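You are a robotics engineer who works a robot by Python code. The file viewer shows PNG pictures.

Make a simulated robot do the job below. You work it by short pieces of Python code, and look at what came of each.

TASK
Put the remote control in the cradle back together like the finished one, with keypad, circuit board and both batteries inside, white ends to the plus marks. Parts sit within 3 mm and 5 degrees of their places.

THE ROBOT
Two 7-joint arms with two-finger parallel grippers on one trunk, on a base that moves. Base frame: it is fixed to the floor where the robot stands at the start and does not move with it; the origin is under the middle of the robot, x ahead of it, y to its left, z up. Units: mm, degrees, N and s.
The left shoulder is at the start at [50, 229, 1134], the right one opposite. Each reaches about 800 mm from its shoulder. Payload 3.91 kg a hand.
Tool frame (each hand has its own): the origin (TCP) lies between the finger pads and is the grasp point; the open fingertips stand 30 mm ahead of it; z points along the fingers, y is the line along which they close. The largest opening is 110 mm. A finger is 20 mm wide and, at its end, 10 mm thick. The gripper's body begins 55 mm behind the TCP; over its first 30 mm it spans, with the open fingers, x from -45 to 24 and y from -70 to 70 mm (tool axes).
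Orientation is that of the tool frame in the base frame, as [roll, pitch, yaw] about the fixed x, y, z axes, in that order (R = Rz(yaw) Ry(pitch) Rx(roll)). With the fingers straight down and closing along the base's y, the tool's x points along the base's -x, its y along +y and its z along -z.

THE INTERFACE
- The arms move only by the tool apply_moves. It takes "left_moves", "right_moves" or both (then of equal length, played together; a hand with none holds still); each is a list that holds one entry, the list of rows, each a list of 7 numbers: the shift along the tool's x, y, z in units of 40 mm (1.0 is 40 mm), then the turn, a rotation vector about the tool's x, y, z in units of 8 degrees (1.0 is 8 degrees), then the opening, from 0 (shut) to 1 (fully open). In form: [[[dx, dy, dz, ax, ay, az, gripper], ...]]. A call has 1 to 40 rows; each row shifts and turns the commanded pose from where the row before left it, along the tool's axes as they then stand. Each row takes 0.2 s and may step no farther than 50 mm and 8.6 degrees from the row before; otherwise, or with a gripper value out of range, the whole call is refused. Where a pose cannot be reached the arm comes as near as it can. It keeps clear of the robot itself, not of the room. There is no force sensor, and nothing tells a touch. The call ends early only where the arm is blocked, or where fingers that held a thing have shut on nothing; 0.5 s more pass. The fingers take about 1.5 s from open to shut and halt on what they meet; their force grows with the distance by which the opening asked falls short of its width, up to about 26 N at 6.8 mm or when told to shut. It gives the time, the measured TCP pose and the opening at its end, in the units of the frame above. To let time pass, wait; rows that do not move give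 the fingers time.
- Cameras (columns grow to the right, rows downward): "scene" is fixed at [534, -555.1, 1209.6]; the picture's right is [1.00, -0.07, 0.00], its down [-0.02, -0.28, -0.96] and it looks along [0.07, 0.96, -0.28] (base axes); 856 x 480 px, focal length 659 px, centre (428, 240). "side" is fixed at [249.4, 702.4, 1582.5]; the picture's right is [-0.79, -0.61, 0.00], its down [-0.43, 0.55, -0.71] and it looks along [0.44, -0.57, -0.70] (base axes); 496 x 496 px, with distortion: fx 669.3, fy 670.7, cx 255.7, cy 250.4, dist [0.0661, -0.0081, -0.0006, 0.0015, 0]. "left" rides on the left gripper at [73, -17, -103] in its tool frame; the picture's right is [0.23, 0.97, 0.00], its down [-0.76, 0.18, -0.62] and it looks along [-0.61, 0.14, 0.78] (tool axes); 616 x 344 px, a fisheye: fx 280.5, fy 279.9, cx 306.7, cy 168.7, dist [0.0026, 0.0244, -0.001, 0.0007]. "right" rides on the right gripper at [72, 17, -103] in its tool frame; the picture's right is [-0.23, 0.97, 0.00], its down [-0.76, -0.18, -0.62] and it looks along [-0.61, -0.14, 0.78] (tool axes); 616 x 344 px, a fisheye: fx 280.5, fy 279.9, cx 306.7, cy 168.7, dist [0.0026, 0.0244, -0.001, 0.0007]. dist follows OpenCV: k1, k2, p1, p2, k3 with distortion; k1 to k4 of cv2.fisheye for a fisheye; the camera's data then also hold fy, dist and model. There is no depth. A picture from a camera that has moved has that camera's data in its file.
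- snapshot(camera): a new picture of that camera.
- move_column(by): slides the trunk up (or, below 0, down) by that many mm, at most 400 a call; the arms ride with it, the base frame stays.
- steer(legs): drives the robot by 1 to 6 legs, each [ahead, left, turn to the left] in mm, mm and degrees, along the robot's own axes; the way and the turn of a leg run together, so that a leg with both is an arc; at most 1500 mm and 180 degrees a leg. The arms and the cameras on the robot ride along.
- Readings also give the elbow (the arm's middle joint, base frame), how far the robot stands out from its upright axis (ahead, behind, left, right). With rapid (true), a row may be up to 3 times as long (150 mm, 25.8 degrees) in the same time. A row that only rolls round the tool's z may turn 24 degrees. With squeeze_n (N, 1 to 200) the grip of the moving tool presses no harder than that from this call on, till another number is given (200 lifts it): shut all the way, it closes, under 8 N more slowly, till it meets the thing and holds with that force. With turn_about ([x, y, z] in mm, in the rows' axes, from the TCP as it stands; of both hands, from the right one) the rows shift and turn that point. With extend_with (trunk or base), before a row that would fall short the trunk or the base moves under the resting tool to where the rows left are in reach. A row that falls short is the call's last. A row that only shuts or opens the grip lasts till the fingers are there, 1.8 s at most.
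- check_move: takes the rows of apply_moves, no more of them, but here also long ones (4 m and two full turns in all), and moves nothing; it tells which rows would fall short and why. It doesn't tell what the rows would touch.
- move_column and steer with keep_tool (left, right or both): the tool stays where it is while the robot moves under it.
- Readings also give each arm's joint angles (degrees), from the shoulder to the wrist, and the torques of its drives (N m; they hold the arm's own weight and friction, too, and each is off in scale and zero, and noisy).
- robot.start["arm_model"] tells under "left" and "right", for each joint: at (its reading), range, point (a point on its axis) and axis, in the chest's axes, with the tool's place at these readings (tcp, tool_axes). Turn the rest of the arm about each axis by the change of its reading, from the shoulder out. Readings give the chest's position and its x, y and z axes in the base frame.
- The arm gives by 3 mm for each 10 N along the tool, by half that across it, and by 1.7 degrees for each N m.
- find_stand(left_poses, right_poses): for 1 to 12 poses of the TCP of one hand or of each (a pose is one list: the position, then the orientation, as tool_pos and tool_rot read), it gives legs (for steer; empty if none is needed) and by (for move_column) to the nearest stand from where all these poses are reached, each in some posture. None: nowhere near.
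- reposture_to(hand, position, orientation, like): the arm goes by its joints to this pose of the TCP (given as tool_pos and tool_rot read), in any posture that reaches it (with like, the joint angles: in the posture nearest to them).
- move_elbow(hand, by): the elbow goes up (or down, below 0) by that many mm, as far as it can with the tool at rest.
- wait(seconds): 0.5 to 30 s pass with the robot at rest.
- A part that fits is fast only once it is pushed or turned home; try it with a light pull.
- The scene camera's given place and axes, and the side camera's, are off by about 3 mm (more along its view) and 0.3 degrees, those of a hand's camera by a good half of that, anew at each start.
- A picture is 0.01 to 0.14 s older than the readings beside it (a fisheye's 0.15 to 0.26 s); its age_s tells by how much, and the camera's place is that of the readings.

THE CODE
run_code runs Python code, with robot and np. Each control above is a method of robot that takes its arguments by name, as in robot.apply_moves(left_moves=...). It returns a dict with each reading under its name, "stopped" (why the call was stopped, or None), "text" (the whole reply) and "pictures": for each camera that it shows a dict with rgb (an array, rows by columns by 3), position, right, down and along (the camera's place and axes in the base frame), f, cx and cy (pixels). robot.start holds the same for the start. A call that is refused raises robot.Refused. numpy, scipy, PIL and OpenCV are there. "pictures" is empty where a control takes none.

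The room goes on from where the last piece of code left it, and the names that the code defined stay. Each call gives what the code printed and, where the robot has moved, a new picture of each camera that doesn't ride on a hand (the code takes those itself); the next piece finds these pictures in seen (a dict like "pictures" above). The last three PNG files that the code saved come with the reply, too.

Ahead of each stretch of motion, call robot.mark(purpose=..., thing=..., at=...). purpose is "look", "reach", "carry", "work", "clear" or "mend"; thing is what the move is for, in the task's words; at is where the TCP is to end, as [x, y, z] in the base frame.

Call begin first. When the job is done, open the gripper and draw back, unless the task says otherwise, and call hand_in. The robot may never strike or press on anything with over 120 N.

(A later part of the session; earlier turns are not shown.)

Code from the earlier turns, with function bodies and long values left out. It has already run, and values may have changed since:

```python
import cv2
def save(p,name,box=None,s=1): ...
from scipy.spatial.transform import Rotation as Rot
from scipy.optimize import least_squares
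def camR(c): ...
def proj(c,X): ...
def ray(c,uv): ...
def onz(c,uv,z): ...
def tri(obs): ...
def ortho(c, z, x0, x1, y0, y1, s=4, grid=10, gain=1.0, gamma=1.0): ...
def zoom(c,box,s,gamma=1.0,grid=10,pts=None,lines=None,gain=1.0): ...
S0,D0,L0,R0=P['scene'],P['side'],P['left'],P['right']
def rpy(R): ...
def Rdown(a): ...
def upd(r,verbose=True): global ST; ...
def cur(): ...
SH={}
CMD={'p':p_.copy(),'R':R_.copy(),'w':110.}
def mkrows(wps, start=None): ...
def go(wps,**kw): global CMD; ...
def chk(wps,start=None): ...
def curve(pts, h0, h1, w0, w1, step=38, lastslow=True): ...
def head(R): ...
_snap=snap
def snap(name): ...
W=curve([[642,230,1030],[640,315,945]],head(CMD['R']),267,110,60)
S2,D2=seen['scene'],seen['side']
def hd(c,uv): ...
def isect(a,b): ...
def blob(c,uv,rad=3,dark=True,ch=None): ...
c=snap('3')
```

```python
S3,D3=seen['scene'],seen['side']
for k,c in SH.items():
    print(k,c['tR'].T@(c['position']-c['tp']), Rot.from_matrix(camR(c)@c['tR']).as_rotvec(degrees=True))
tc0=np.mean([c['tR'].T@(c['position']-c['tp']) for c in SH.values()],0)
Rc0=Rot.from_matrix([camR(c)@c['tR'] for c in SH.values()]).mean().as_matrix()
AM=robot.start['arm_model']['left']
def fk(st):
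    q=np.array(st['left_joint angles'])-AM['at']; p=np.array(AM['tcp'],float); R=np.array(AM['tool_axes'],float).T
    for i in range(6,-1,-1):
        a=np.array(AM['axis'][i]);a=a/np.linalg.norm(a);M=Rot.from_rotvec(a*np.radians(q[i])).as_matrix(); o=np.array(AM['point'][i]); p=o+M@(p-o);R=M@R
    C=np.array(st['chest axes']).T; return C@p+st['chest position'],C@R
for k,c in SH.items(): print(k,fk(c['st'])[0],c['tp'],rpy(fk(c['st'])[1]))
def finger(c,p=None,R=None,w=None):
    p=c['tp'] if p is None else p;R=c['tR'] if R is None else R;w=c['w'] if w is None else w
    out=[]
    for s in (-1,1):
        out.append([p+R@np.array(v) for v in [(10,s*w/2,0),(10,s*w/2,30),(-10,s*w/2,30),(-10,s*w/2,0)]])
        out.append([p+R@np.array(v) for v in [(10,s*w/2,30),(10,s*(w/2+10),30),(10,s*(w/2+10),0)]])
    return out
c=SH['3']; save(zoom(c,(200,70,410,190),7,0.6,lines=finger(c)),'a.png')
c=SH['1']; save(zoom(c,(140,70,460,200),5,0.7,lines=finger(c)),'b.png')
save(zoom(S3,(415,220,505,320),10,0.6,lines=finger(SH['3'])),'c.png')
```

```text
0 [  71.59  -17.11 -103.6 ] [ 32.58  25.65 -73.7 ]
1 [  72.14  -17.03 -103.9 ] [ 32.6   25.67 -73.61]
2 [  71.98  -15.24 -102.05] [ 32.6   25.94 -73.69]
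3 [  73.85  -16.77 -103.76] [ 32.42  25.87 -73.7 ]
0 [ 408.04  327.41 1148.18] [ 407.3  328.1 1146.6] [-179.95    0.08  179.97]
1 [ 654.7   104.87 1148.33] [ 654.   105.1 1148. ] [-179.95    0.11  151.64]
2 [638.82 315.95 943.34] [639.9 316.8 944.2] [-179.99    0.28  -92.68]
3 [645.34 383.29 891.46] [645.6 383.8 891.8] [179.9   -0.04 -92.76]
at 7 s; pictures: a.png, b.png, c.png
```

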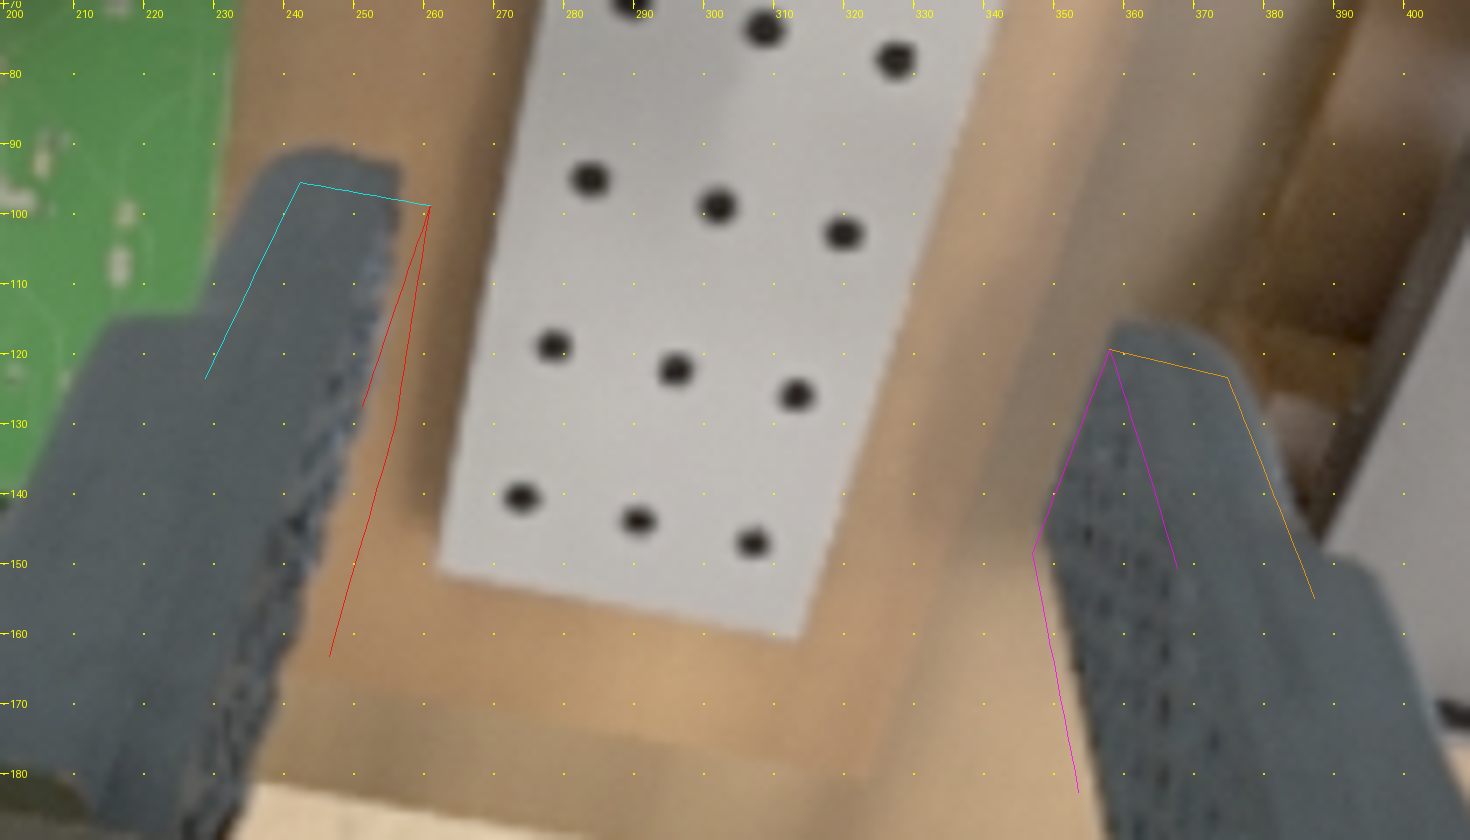

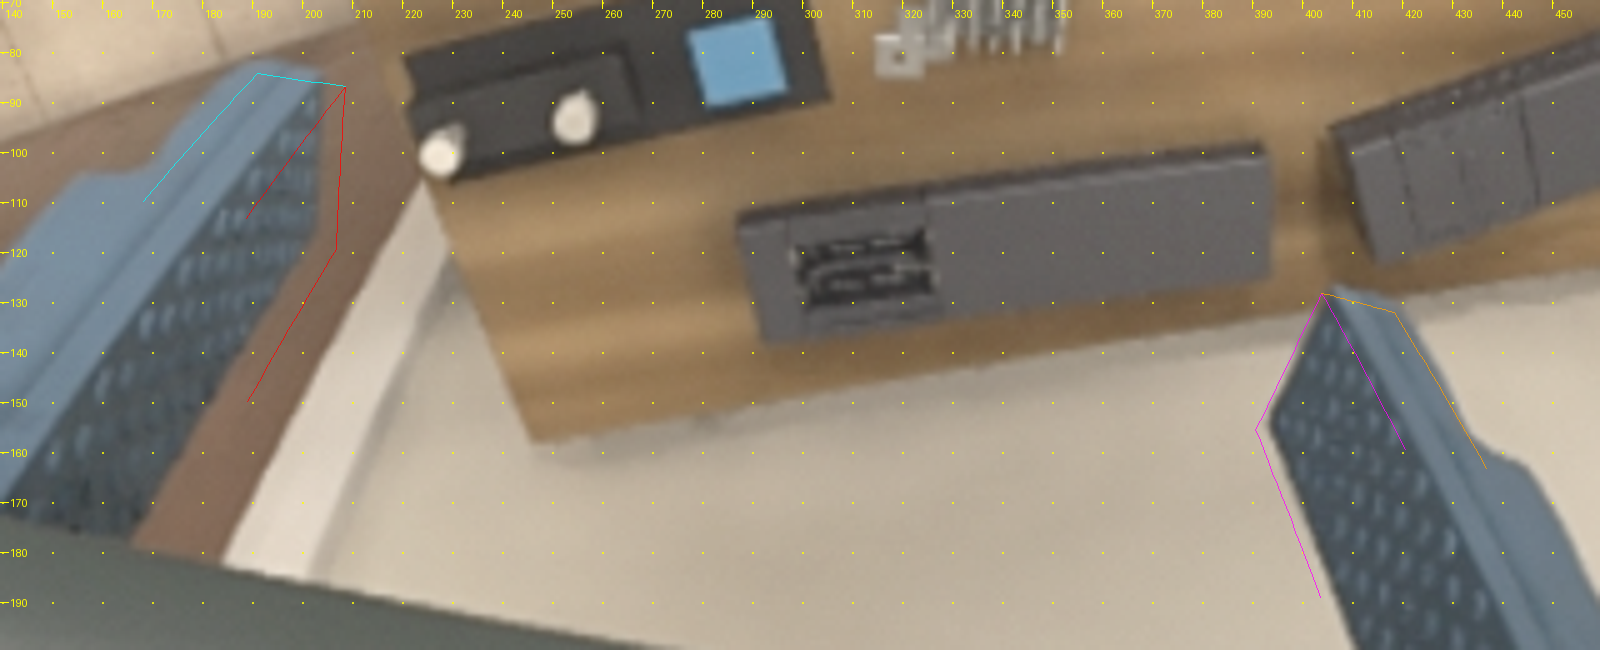

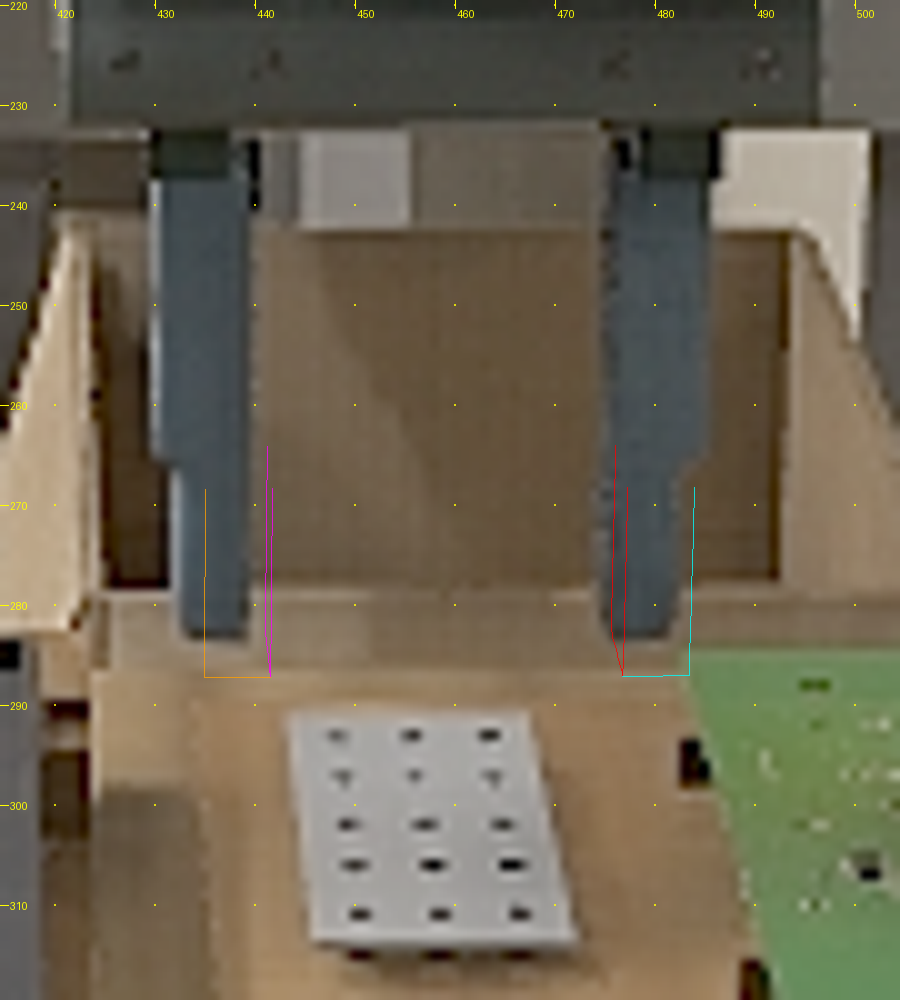

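```python
OBS={}  # (cam,name)->uv
CAM0={'S':S0,'D':D0}; CAM0.update(SH)
def gridpts(c4):
    # c4: corners (--,+-,-+,++) in 3d
    a,b,c_,d=[np.array(x,float) for x in c4]
    return {(i,j):(a*(1-i/2)+b*i/2)*(1-j/4)+(c_*(1-i/2)+d*i/2)*j/4 for i in range(3) for j in range(5)}
def addgrid(cam,pre,uv4,z,rad,skip=(),only=None):
    c=CAM0[cam]; G=gridpts([onz(c,uv,z) for uv in uv4])
    for (i,j),X in G.items():
        if (i,j) in skip or (only and (i,j) not in only): continue
        u0=proj(c,X); b=blob(c,u0,rad)
        if np.linalg.norm(b-u0)<2.5: OBS[(cam,'%s%d%d'%(pre,i,j))]=b
        else: print('miss',cam,pre,i,j,u0,b)
f=lambda u,v:(u/2.4-.3,v/2.4-.3)
addgrid('S','k',[(450.5,310.8),(466.5,310.8),(448.3,293),(463.5,293)],832,2.0)
addgrid('D','k',[(188,384.7),(175.4,374.8),(147.9,421.2),(135.2,410.5)],832,3)
addgrid('0','k',[(291.3,151),(288.3,161),(328.3,160),(324.4,169.6)],832,2.5)
addgrid('2','k',[f(736,265),f(670,252),f(698,414),f(642,404)],827,4)
addgrid('3','k',[f(806,124),f(712,102),f(738,354),f(658,338)],827,5)
addgrid('D','h',[(265.5,384.3),(251.6,374),(228.5,421.3),(214.3,410.2)],846,4)
addgrid('0','h',[(268,107.2),(265,119.4),(310.5,117.5),(306.5,129.7)],846,3.2)
for n,uv in {'h00':(393,318.3),'h20':(410,318.3),'h04':(394.5,299.2),'h24':(410.3,299.2)}.items(): OBS[('S',n)]=np.array(uv)
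for n,uv in {'h20':(398.4,68.9),'h10':(411.7,73.2),'h21':(390.7,89),'h11':(403.7,92.7),'h22':(383,108),'h12':(395.8,111.4)}.items(): OBS[('2',n)]=blob(SH['2'],uv,7)
for n,uv in {'h21':f(1100,55),'h11':f(1139,73),'h22':f(1073,121),'h12':f(1111,137),'h23':f(1044,185),'h13':f(1081,199),'h24':f(1017,246),'h14':f(1053,258)}.items(): OBS[('3',n)]=blob(SH['3'],uv,8.5)
# board holes, corners etc
for cam,uv,rad in [('S',(514,317.2),2.2),('D',(160,332.8),3.5),('1',f(1070,104),3.5),('2',(207,56.2),5)]: OBS[(cam,'bh0')]=blob(CAM0[cam],uv,rad)
for cam,uv,rad in [('S',(496,288),2.2),('0',(321.3,191.2),2.5),('1',f(1215,80),3.5)]: OBS[(cam,'bh1')]=blob(CAM0[cam],uv,rad)
def add(cam,d):
    for n,uv in d.items(): OBS[(cam,n)]=np.array(uv,float)
add('S',{'b--':(492.5,320),'b+-':(521.5,320),'c--':(447.3,338.5),'c+-':(474.5,338.5),'c-+':(445.6,325.5),'c++':(471.6,325.3),'sh--':(382.7,330.5),'sh+-':(418.8,330.5),'sh-+':(387.6,283.4),'sh++':(417.8,283.4),'tray--':(440,358.5),'bs-+':(591.8,341),'bs++':(627.5,341.3),'bs--':(629,414.3),'bs+-':(673.3,414.5),'fin--':(586.7,328.3),'fin+-':(618,324.7),'fin++':(561,281),'fin-+':(535,283.2)})
add('D',{'b--':(181.8,339.5),'b+-':(162,324.8),'c--':(246.3,338.3),'c+-':(227,325.2),'c-+':(225.5,357.5),'c++':(206.3,343.7),'sh--':(298.3,361.5),'sh+-':(270.8,342.5),'sh-+':(205,456.5),'sh++':(176.6,432.5),'tray--':(270,331),'bs-+':(165.8,263.3),'bs++':(146.7,250),'bs--':(245.3,208.6),'bs+-':(226,196.3),'fin--':(153.7,269.8),'fin+-':(129.5,259.3),'fin++':(52.5,341.5)})
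add('0',{'b--':(261,169.6),'b+-':(257.4,184.8),'c--':(235.4,134.5),'c+-':(232.6,150.7),'c-+':(259,139.5),'c++':(255.5,155.5),'sh--':(236.3,93.6),'sh+-':(232.5,119.3),'sh-+':(343.8,120.7),'sh++':(334.5,144),'tray--':(217.3,122)})
add('1',{'bs-+':(393,101),'bs++':(393.5,125),'bs--':(287,114.5),'bs+-':(292.5,138.7),'fin--':(409,99),'fin+-':(415,122.3),'fin++':(502.3,91.5),'fin-+':(500.5,68.5)})
add('2',{'b--':(246.8,48),'b+-':(198,41.3),'c-+':(337.2,46),'c++':(290.5,35.7),'sh--':(464.5,22.8),'sh++':(339,187.6),'fin++':f(286,377),'fin-+':f(373,375)})
for k in '23': print(k,{n:uv for (cm,n),uv in OBS.items() if cm==k and n[0]=='h'})
# finger features in the hand camera: (opening, side, x sign) -> uv
FO=[(109.9,-1,1,(204.3,84)),(109.9,1,1,(406.5,126.5)),(109.9,1,-1,(393.3,154.5)),(109.9,-1,-1,(203,116)),(59.9,-1,1,(250.3,92)),(59.9,1,1,(365.5,116.3)),(53.2,-1,1,(257,93)),(53.2,1,1,(359.3,115.3)),(53.2,1,-1,(348.5,145.5))]
# finger tips in the scene camera: shot -> centre between tips at the near edge
FS=[('2',(458.2,265.2)),('3',(457.1,283.4))]
tcN=np.array([73,-17,-103.]); 
RcN=Rc0
def toolest(c):
    R=camR(c).T@RcN; return c['position']-R@tc0,R
def bundle(verbose=True):
    global PT,CAM,EXT,TOOL
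    shots=[k for k in SH if sum(1 for (cm,n) in OBS if cm==k)>=3]
    CAM0.update(SH)
    names=sorted({n for cm,n in OBS if not (n[0] in 'kh' and n[1:].isdigit())})
    names=[n for n in names if sum(1 for cm,m in OBS if m==n)>=2]
    X0=[tri([(CAM0[cm],uv) for (cm,m),uv in OBS.items() if m==n])[0] for n in names]
    x0=np.r_[np.zeros(18),[645,387,828,-3,559,331,842,-3,12,18,10,0],np.zeros(6*len(shots)),np.ravel(X0)]
    pri={}
    for k in shots:
        c=SH[k]; a,Ra=toolest(c); b,Rb=fk(c['st'])
        pri[k]=((a+c['tp']+b)/3,Rot.from_matrix([Ra,c['tR']]).mean().as_matrix())
    by={}
    for (cm,n),uv in OBS.items():
        if (n in names or (n[0] in 'kh' and n[1:].isdigit())) and (cm in shots or cm in 'SD'): by.setdefault(cm,[]).append((n,uv))
    def unpack(x):
        cams={};tools={}
        for i,k in enumerate('SD'):
            c=dict(CAM0[k]); M=camR(c)@Rot.from_rotvec(x[6*i+3:6*i+6],degrees=True).as_matrix().T
            c['position']=c['position']+x[6*i:6*i+3]; c['right'],c['down'],c['along']=M; cams[k]=c
        tc=tcN+x[12:15]; Rc=RcN@Rot.from_rotvec(x[15:18],degrees=True).as_matrix().T
        for i,k in enumerate(shots):
            d=x[30+6*i:36+6*i]; p=pri[k][0]+d[:3]; R=Rot.from_rotvec(d[3:],degrees=True).as_matrix()@pri[k][1]
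            c=dict(SH[k]); c['position']=p+R@tc; c['right'],c['down'],c['along']=Rc@R.T; c['tp']=p;c['tR']=R; cams[k]=c; tools[k]=(p,R)
        pt={n:x[30+6*len(shots)+3*i:][:3] for i,n in enumerate(names)}
        for pre,g in (('k',x[18:22]),('h',x[22:26])):
            a=np.radians(g[3]);ex=np.array([np.cos(a),np.sin(a),0]);ey=np.array([-np.sin(a),np.cos(a),0])
            for i in range(3):
                for j in range(5): pt['%s%d%d'%(pre,i,j)]=g[:3]+ex*(i-1)*x[26]+ey*(j-2)*x[27]
        return cams,tools,pt,(tc,Rc)
    def res(x,rep=False):
        cams,tools,pt,(tc,Rc)=unpack(x); r=[]
        for cm,l in by.items():
            e=proj(cams[cm],np.array([pt[n] for n,_ in l]))-np.array([uv for _,uv in l])
            sg=np.array([0.3 if (n[1:].isdigit() or n[:2]=='bh') else 0.6 for n,_ in l])[:,None]
            r.append((e/sg).ravel())
            if rep: print(cm,len(l),'rms %.2f'%np.sqrt((e**2).mean()),[(l[i][0],e[i]) for i in range(len(l)) if np.abs(e[i]).max()>1.0])
        hc=dict(SH['0']);hc['position']=tc;hc['right'],hc['down'],hc['along']=Rc
        e=proj(hc,np.array([(sx*x[28],s*(w/2+x[29]),30) for w,s,sx,uv in FO]))-np.array([o[3] for o in FO]); r.append(e.ravel()/1.0)
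        if rep: print('fing',e.ravel())
        for k,uv in FS:
            e=proj(cams['S'],tools[k][0]+tools[k][1]@np.array([10,0,30.]))-uv; r.append(e/0.4)
            if rep: print('fs',k,e)
        r.append(x[:18]/np.array([3,3,3,.3,.3,.3]*2+[1.8]*3+[.2]*3))
        r.append((x[26:30]-[12,18,10,0])/[.1,.1,1,1])
        r.append(x[30:30+6*len(shots)]/np.tile([.5,.5,.5,.08,.08,.08],len(shots)))
        return np.concatenate(r)
    s=least_squares(res,x0,loss='soft_l1',f_scale=2.5); x=s.x
    CAM,TOOL,PT,EXT=unpack(x)
    if verbose:
        res(x,True); print('S',x[:6],'D',x[6:12],'hand',x[12:18]); print('key',x[18:22],'holes',x[22:26],'pitch',x[26:30])
        for i,k in enumerate(shots): print(k,TOOL[k][0],'-read',TOOL[k][0]-SH[k]['tp'],'-cam',TOOL[k][0]-toolest(SH[k])[0],'-fk',TOOL[k][0]-fk(SH[k]['st'])[0],'-cmd',TOOL[k][0]-SH[k].get('cmd',{'p':SH[k]['tp']})['p'],x[33+6*i:36+6*i])
        for n in names: print(n,PT[n])
    return x
xb=bundle()
```

```text
2 {'h20': array([398.37,  68.89]), 'h10': array([411.72,  73.25]), 'h21': array([390.69,  88.92]), 'h11': array([403.59,  92.76]), 'h22': array([383.09, 107.93]), 'h12': array([395.78, 111.45])}
3 {'h21': array([458.89,  23.5 ]), 'h11': array([474.16,  30.54]), 'h22': array([446.69,  50.94]), 'h12': array([462.3 ,  57.38]), 'h23': array([434.75,  77.36]), 'h13': array([450.29,  83.7 ]), 'h24': array([423.31, 102.31]), 'h14': array([438.26, 108.42])}
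S 40 rms 0.22 []
D 49 rms 0.15 []
0 42 rms 0.20 []
2 30 rms 0.15 []
3 23 rms 0.20 []
1 10 rms 0.29 []
fing [-0.04  0.06 -0.38  0.48 -0.56  0.03 -0.34  0.74  0.4  -0.09  0.1   0.2   0.08  0.08  0.51 -0.22 -0.04 -0.68]
fs 2 [ 0.92 -0.08]
fs 3 [-0.02  0.41]
S [ 0.15 -0.28 -2.43 -0.17  0.07 -0.17] D [-0.31  0.26 -2.78  0.07  0.13 -0.04] hand [-2.73  1.4   0.99  0.1  -0.05 -0.11]
key [646.39 387.78 826.82  -2.93] holes [559.63 331.91 841.22  -2.99] pitch [12.01 17.99  9.89  0.96]
0 [ 407.89  328.2  1147.22] -read [0.59 0.1  0.62] -cam [-0.06  0.47  0.42] -fk [-0.15  0.79 -0.96] -cmd [0.59 0.1  0.62] [0.02 0.02 0.1 ]
1 [ 654.51  104.84 1148.25] -read [ 0.51 -0.26  0.25] -cam [ 0.5   0.02 -0.29] -fk [-0.19 -0.03 -0.07] -cmd [ 0.51 -0.26  0.25] [-0.03 -0.04  0.  ]
2 [639.4  314.92 944.37] -read [-0.5  -1.88  0.17] -cam [ 0.62 -2.62  1.28] -fk [ 0.58 -1.03  1.04] -cmd [-0.6  -0.08 -0.63] [-0.12  0.01 -0.65]
3 [644.96 383.96 891.2 ] -read [-0.64  0.16 -0.6 ] -cam [-1.11  1.67 -0.96] -fk [-0.38  0.67 -0.26] -cmd [-0.04 -0.54  1.2 ] [ 0.08 -0.03  0.14]
b+- [728.29 301.45 830.47]
b-- [687.68 303.56 830.61]
bh0 [720.27 313.65 830.2 ]
bh1 [714.14 431.78 830.74]
bs++ [848.59 208.58 836.83]
bs+- [831.9   31.19 837.86]
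bs-+ [802.71 212.39 837.32]
bs-- [785.92  35.61 837.21]
c++ [655.52 288.86 830.69]
c+- [653.56 245.12 830.79]
c-+ [619.08 290.61 830.72]
c-- [617.03 247.07 831.06]
fin++ [818.01 421.22 844.21]
fin+- [848.16 245.31 844.33]
fin-+ [773.06 413.59 843.82]
fin-- [802.85 238.23 843.58]
sh++ [587.98 420.62 845.25]
sh+- [578.46 241.61 846.32]
sh-+ [539.89 423.33 845.7 ]
sh-- [531.17 243.65 845.92]
tray-- [603.75 209.64 820.89]
at 7 s; pictures: none, as the robot has not moved
```

```python
rr=robot.snapshot(camera='left'); c=rr['pictures']['left']; print(rr['text'],rr['taken'],c['age_s'],c['position'],SH['3']['position'],SH['3']['age_s'])
for n in ['k00','k24','k12']: print(blob(c,OBS[('3',n)],5)-OBS[('3',n)])
print(np.abs(c['rgb'].astype(float)-SH['3']['rgb']).mean())
rr=robot.check_move(left_moves=[[[0,0,0,0,0,0,.5]]]); print(rr.keys())
```

```text
taken  0.164 [659.1 309.2 995.5] [659.1 309.2 995.5] 0.164
[0. 0.]
[-0.    0.01]
[-0. -0.]
3.163127328098258
dict_keys(['stopped', 'text', 'every row is in reach', 'pictures'])
at 7 s; pictures: scene, side
```

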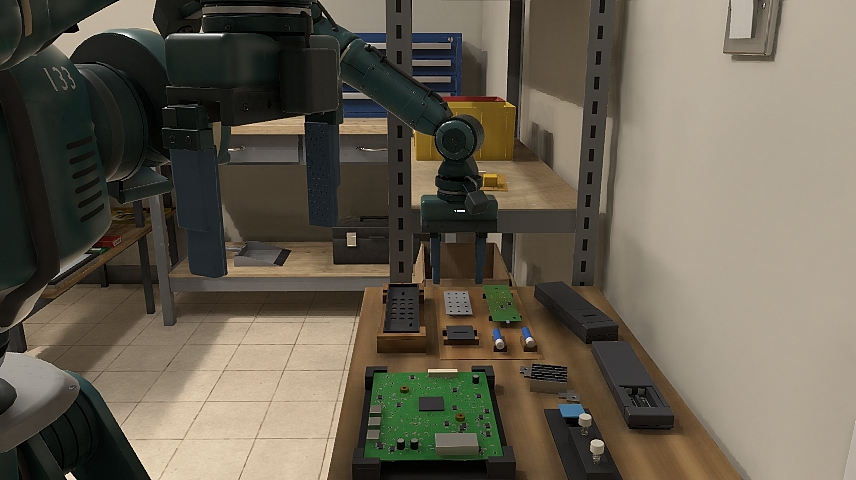

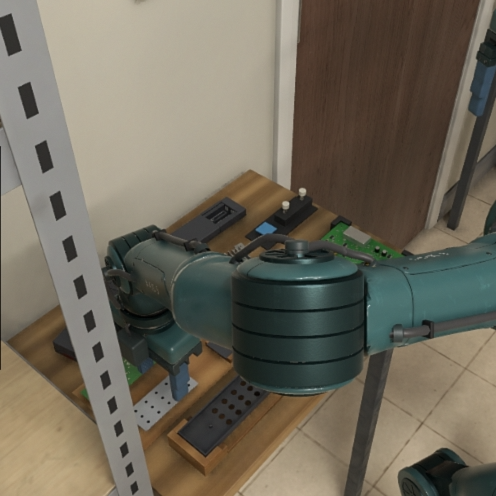

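```python
import time
def snap(name,n=4):
    time.sleep(1.0)
    c=_snap(name); acc=c['rgb'].astype(float)
    for i in range(n-1): acc+=robot.snapshot(camera='left')['pictures']['left']['rgb']
    c['rgb']=np.round(acc/n).astype(np.uint8); c['cmd']=dict(CMD); return c
def camat(c,p,R):
    c=dict(c); c['position']=p+R@EXT[0]; c['right'],c['down'],c['along']=EXT[1]@R.T; c['tp']=np.array(p,float);c['tR']=R; return c
def guess(c):
    a,Ra=toolest(c); return camat(c,(a+c['tp']+fk(c['st'])[0])/3,Rot.from_matrix([Ra,c['tR']]).mean().as_matrix())
def locate(c,obs,sp=1.0,sr=0.1,verbose=True):
    g=guess(c); X=np.array([o[0] for o in obs]);U=np.array([o[1] for o in obs])
    mk=lambda d:camat(c,g['tp']+d[:3],Rot.from_rotvec(d[3:],degrees=True).as_matrix()@g['tR'])
    s=least_squares(lambda d:np.r_[((proj(mk(d),X)-U)/.3).ravel(),d[:3]/sp,d[3:]/sr],np.zeros(6),loss='soft_l1',f_scale=2.5)
    o=mk(s.x); e=proj(o,X)-U
    if verbose: print('tool',o['tp'],'rpy',rpy(o['tR']),'-cmd',o['tp']-c['cmd']['p'],'d',s.x,'rms %.2f'%np.sqrt((e**2).mean()))
    return o
def findobs(c,names,rad):
    g=guess(c); return [(PT[n],blob(g,proj(g,PT[n]),rad)) for n in names]
KN=['k%d%d'%(i,j) for i in range(3) for j in range(5)]
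r=go([([646.3,388.1,864],Rdown(267),None,15),([646.3,388.1,853.8],None,None,6)]); c=snap('4')
c4=locate(c,findobs(c,KN,7))
save(zoom(c4,(190,0,430,170),6,0.7,lines=finger(c4)),'a.png')
save(zoom(robot.snapshot(camera='scene')['pictures']['scene'],(415,260,505,330),12,0.6),'b.png')
```

```text
t 7.7 stop None pos [646.4, 387.2, 853.9] rot [179.8, 0.0, -92.8] w 53.2 
 q [22.5, 109.6, -58.7, 101.8, 103.9, -53.4, 109.2] tau [3.24, 14.26, 5.82, -0.71, -0.08, -0.04, 0.01] elbow [416.4, 464.3, 1217.8] chest [140.4, 9.5, 1133.4]
 rows 4 cmd [646.3 388.1 853.8] meas-cmd [ 0.1 -0.9  0.1] [0.01 0.2  0.2 ]
tool [645.89 388.69 854.12] rpy [179.85   0.01 -92.75] -cmd [-0.41  0.59  0.32] d [-0.44  1.05  0.41  0.01  0.    0.07] rms 0.08
at 8 s; pictures: scene, side, a.png, b.png
```

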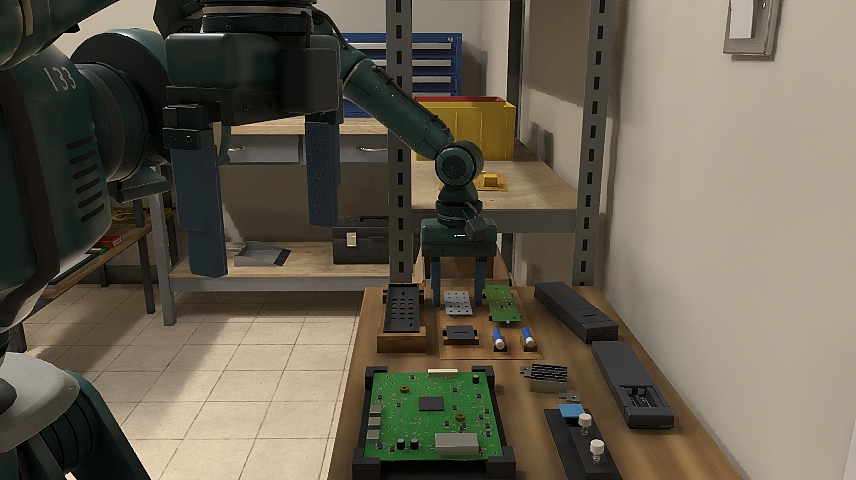

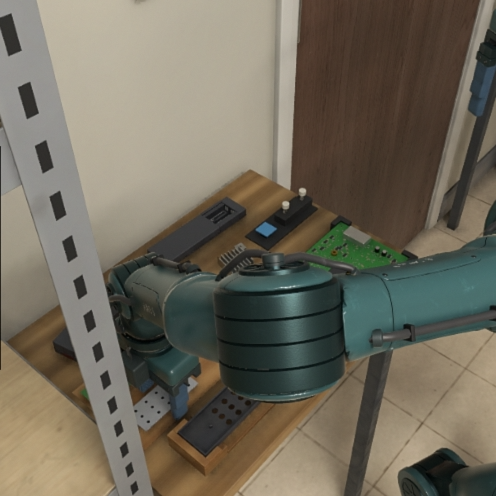

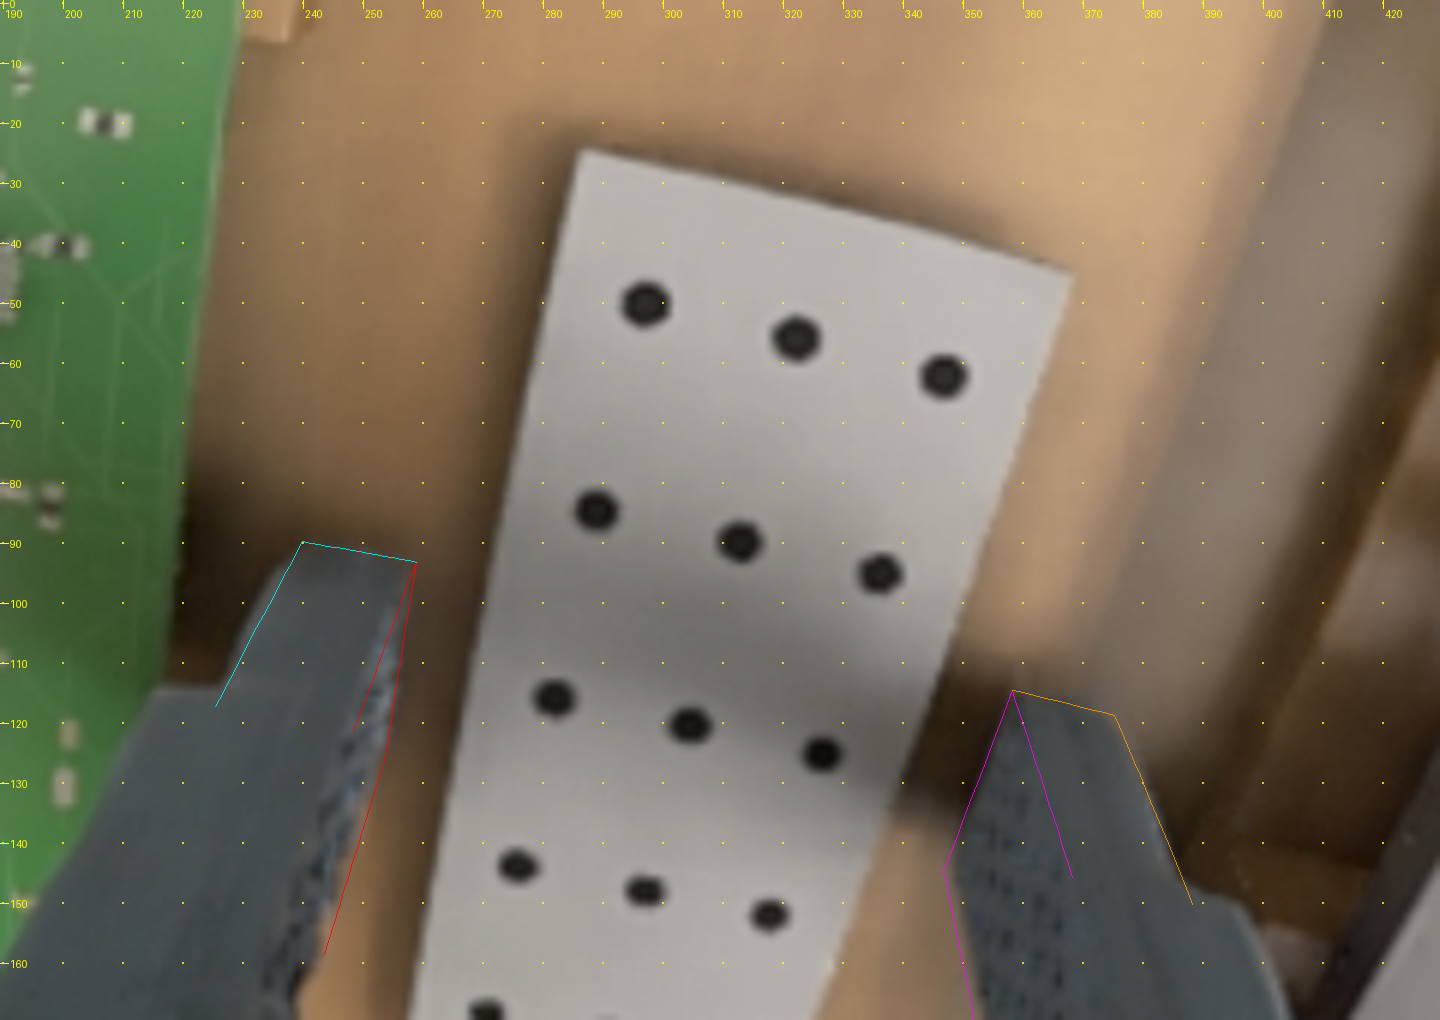

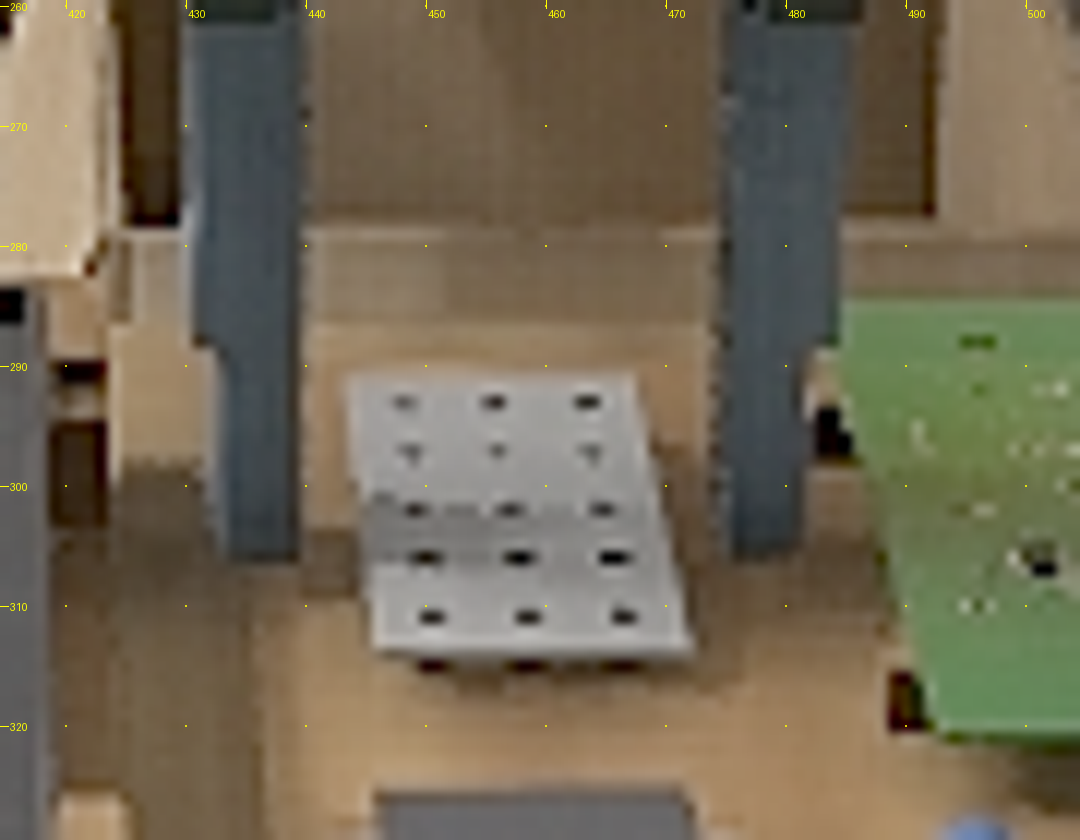

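```python
r=go([(None,None,0,10)],squeeze_n=10); c=snap('5')
def inhand(c,model,uvs,p0,R0,sr=3):
    # pose of a held part in the tool frame
    h=camat(c,np.zeros(3),np.eye(3)); M=np.array(model,float)
    mk=lambda d:(p0+d[:3],Rot.from_rotvec(d[3:],degrees=True).as_matrix()@R0)
    def res(d):
        p,R=mk(d); return np.r_[((proj(h,p+M@R.T)-np.array(uvs))/.3).ravel(),d[3:]/sr]
    s=least_squares(res,np.zeros(6)); print('in hand',mk(s.x)[0],'rot',s.x[3:],'rms %.2f'%(.3*np.sqrt((res(s.x)[:-3]**2).mean()))); return mk(s.x)
def Rz(a): return Rot.from_euler('z',a,degrees=True).as_matrix()
KM=np.array([((i-1)*12,(j-2)*18,0) for i in range(3) for j in range(5)],float)
RO=Rdown(267).T@Rz(-3)
def keyinhand(c,p0,R0):
    h=camat(c,np.zeros(3),np.eye(3)); return inhand(c,KM,[blob(c,u,7) for u in proj(h,p0+KM@R0.T)],p0,RO)
kp,kR=keyinhand(c,np.array([0.9,0,27.3]),RO)
save(zoom(c,(190,0,430,220),5,0.7),'a.png')
```

```text
t 8.9 stop None pos [646.3, 387.1, 854.0] rot [179.8, 0.0, -92.8] w 38.4 
 q [22.5, 109.6, -58.7, 101.8, 103.9, -53.4, 109.2] tau [3.85, 14.56, 5.47, -0.94, 0.01, 0.02, -0.05] elbow [416.4, 464.3, 1217.8] chest [140.4, 9.5, 1133.4]
 rows 1 cmd [646.3 388.1 853.8] meas-cmd [ 0.  -1.   0.2] [0.01 0.2  0.2 ]
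in hand [ 0.12 -0.16 26.35] rot [-0.38 -0.02  0.04] rms 0.10
at 9 s; pictures: scene, side, a.png
```

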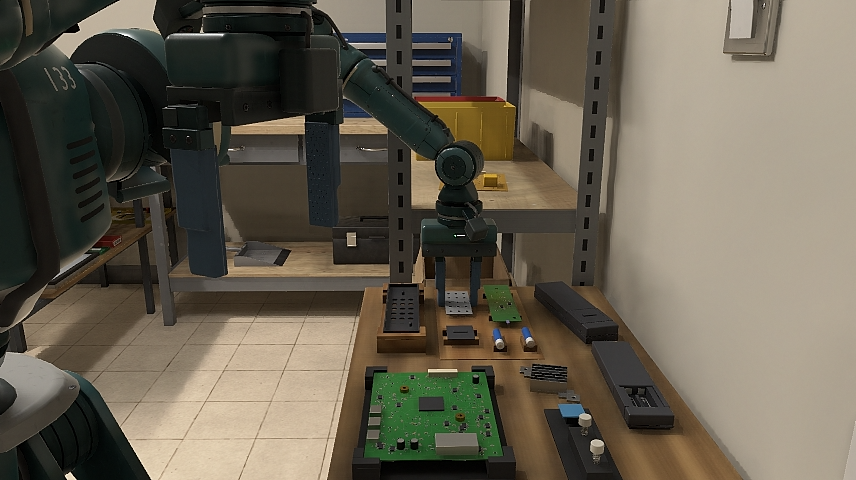

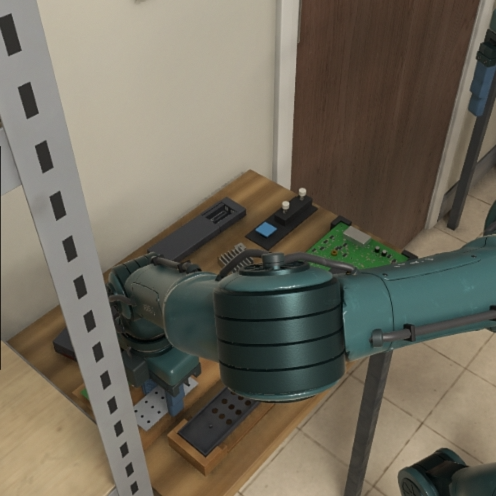

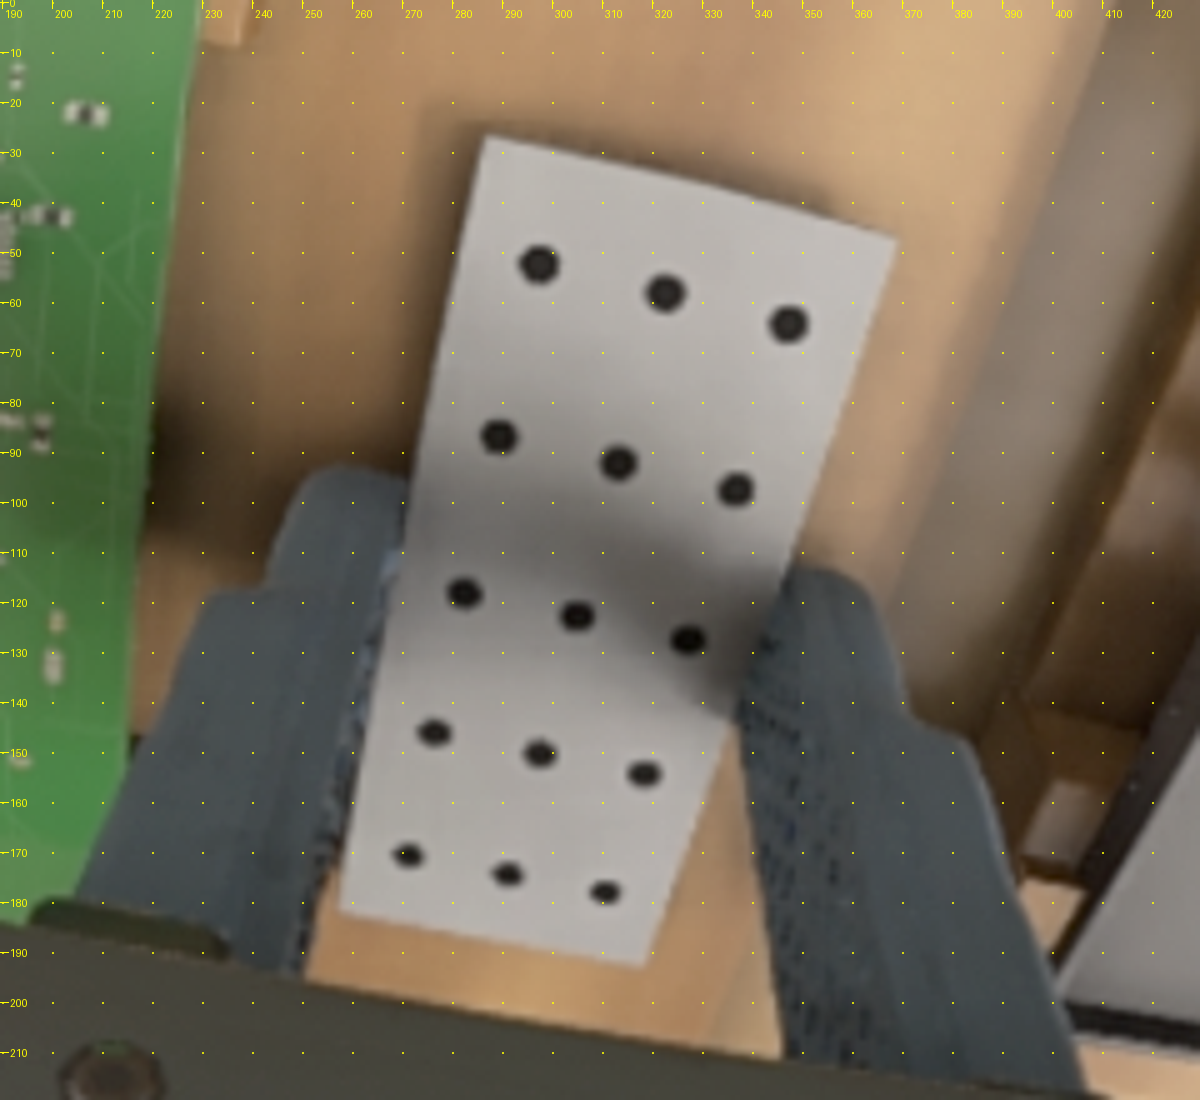

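```python
Z=[(None,None,None,1)]
robot.mark(purpose='carry',thing='keypad',at=[559.6,332,877])
W=curve([[646,388,905],[585,348,908],[559.6,332,885]],267,267,0,0,step=18)
r=go(W+Z); c=snap('6'); kp,kR=keyinhand(c,kp,kR)
g=guess(c)
rim=[PT[n] for n in ['sh--','sh+-','sh++','sh-+','sh--']]
save(zoom(g,(190,0,430,220),6,0.7,lines=[rim]),'a.png'); save(c,'b.png',s=2)
```

```text
t 10.9 stop None pos [560.2, 329.8, 883.8] rot [179.8, 0.0, -92.8] w 38.4 
 q [23.6, 123.1, -61.6, 126.9, 98.7, -46.5, 124.9] tau [2.33, 11.72, 4.5, -0.89, 0.07, -0.06, -0.08] elbow [375.4, 448.5, 1279.7] chest [140.4, 9.5, 1133.4]
 rows 9 cmd [559.6 332.  885. ] meas-cmd [ 0.6 -2.2 -1.2] [0.01 0.2  0.2 ]
in hand [ 0.12 -0.16 26.34] rot [-0.38 -0.01  0.04] rms 0.10
at 11 s; pictures: scene, side, a.png, b.png
```

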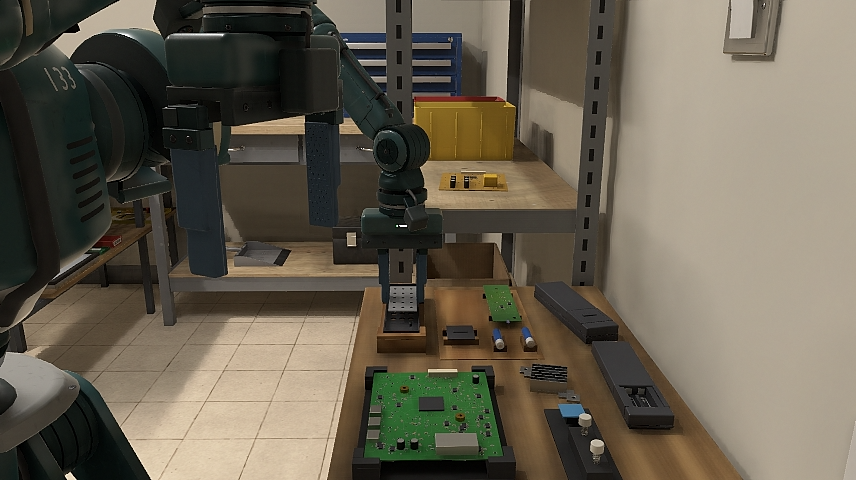

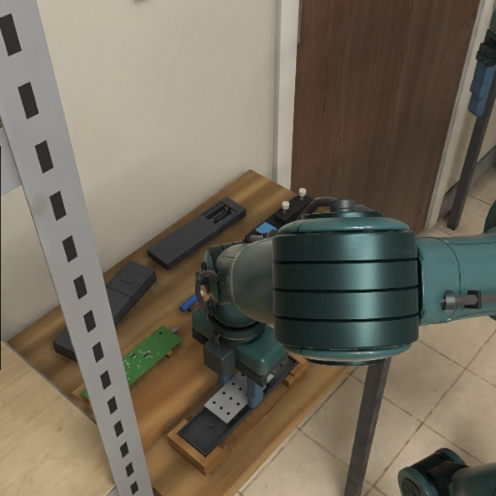

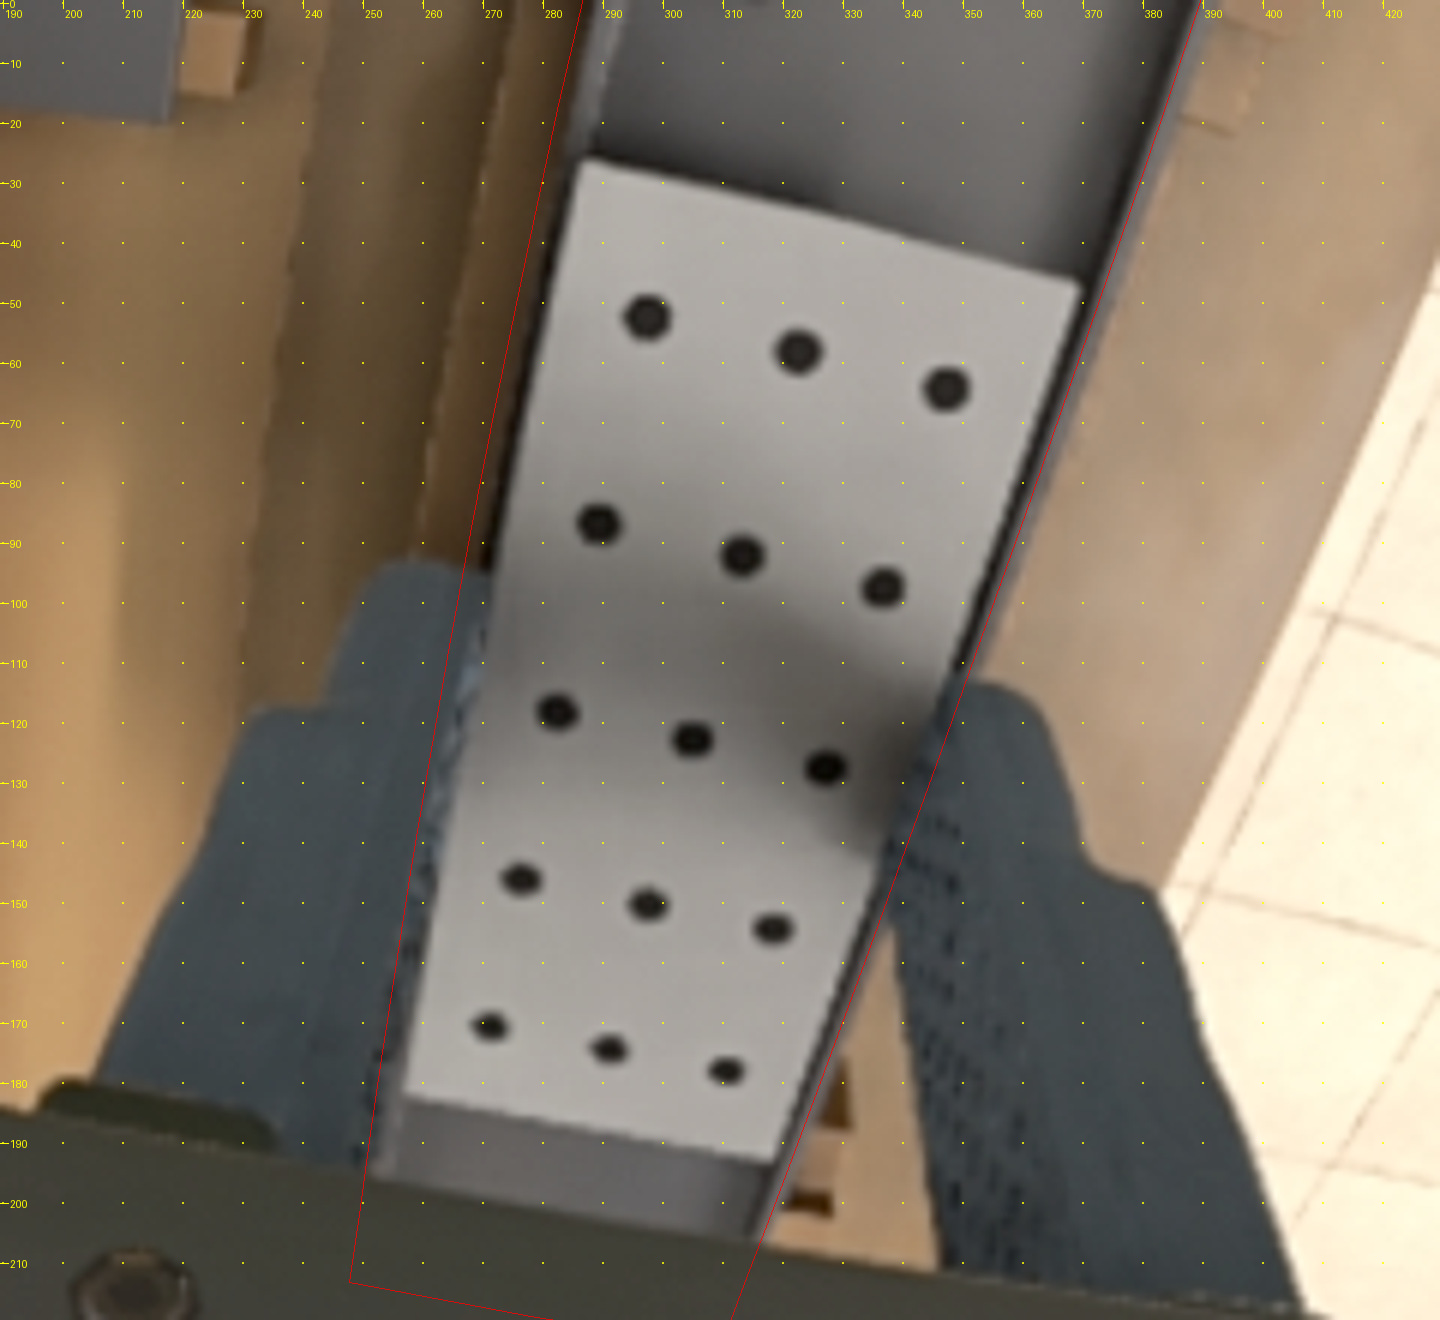

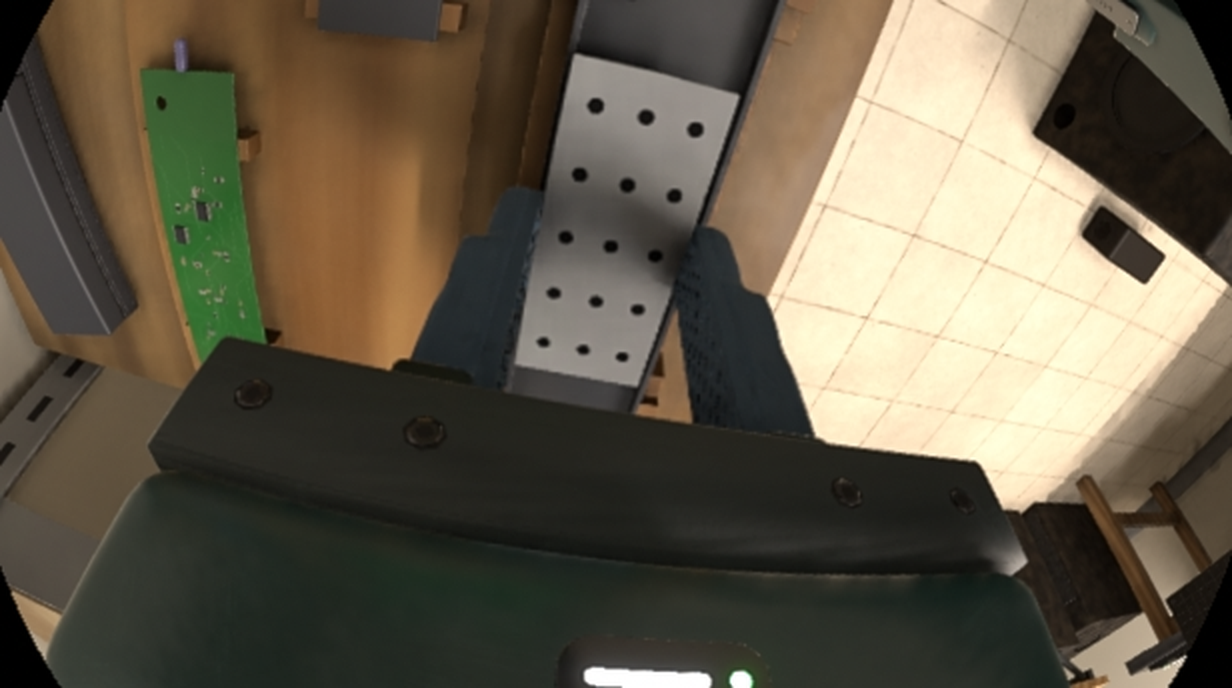

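```python
def fixed(k,n=4):
    nm={'S':'scene','D':'side'}[k]; acc=sum(robot.snapshot(camera=nm)['pictures'][nm]['rgb'].astype(float) for i in range(n))
    c=dict(CAM[k]); c['rgb']=np.round(acc/n).astype(np.uint8); return c
S6,D6=fixed('S'),fixed('D')
g=guess(SH['6']); print(g['tp'],toolest(SH['6'])[0],fk(SH['6']['st'])[0])
KW=g['tp']+(kp+KM@kR.T)@g['tR'].T
save(zoom(D6,(165,345,305,475),8,0.7,pts=KW),'a.png')
save(zoom(S6,(370,270,435,345),14,0.7,pts=KW),'b.png')
save(zoom(g,(10,0,240,180),6,0.7,pts=[PT[n] for n in ['c++','c-+','bh0','b--','b+-','fin++','fin-+']]),'c.png')
```

```text
[560.23 330.06 884.22] [560.47 329.96 884.29] [560.02 330.43 884.57]
at 11 s; pictures: a.png, b.png, c.png
```

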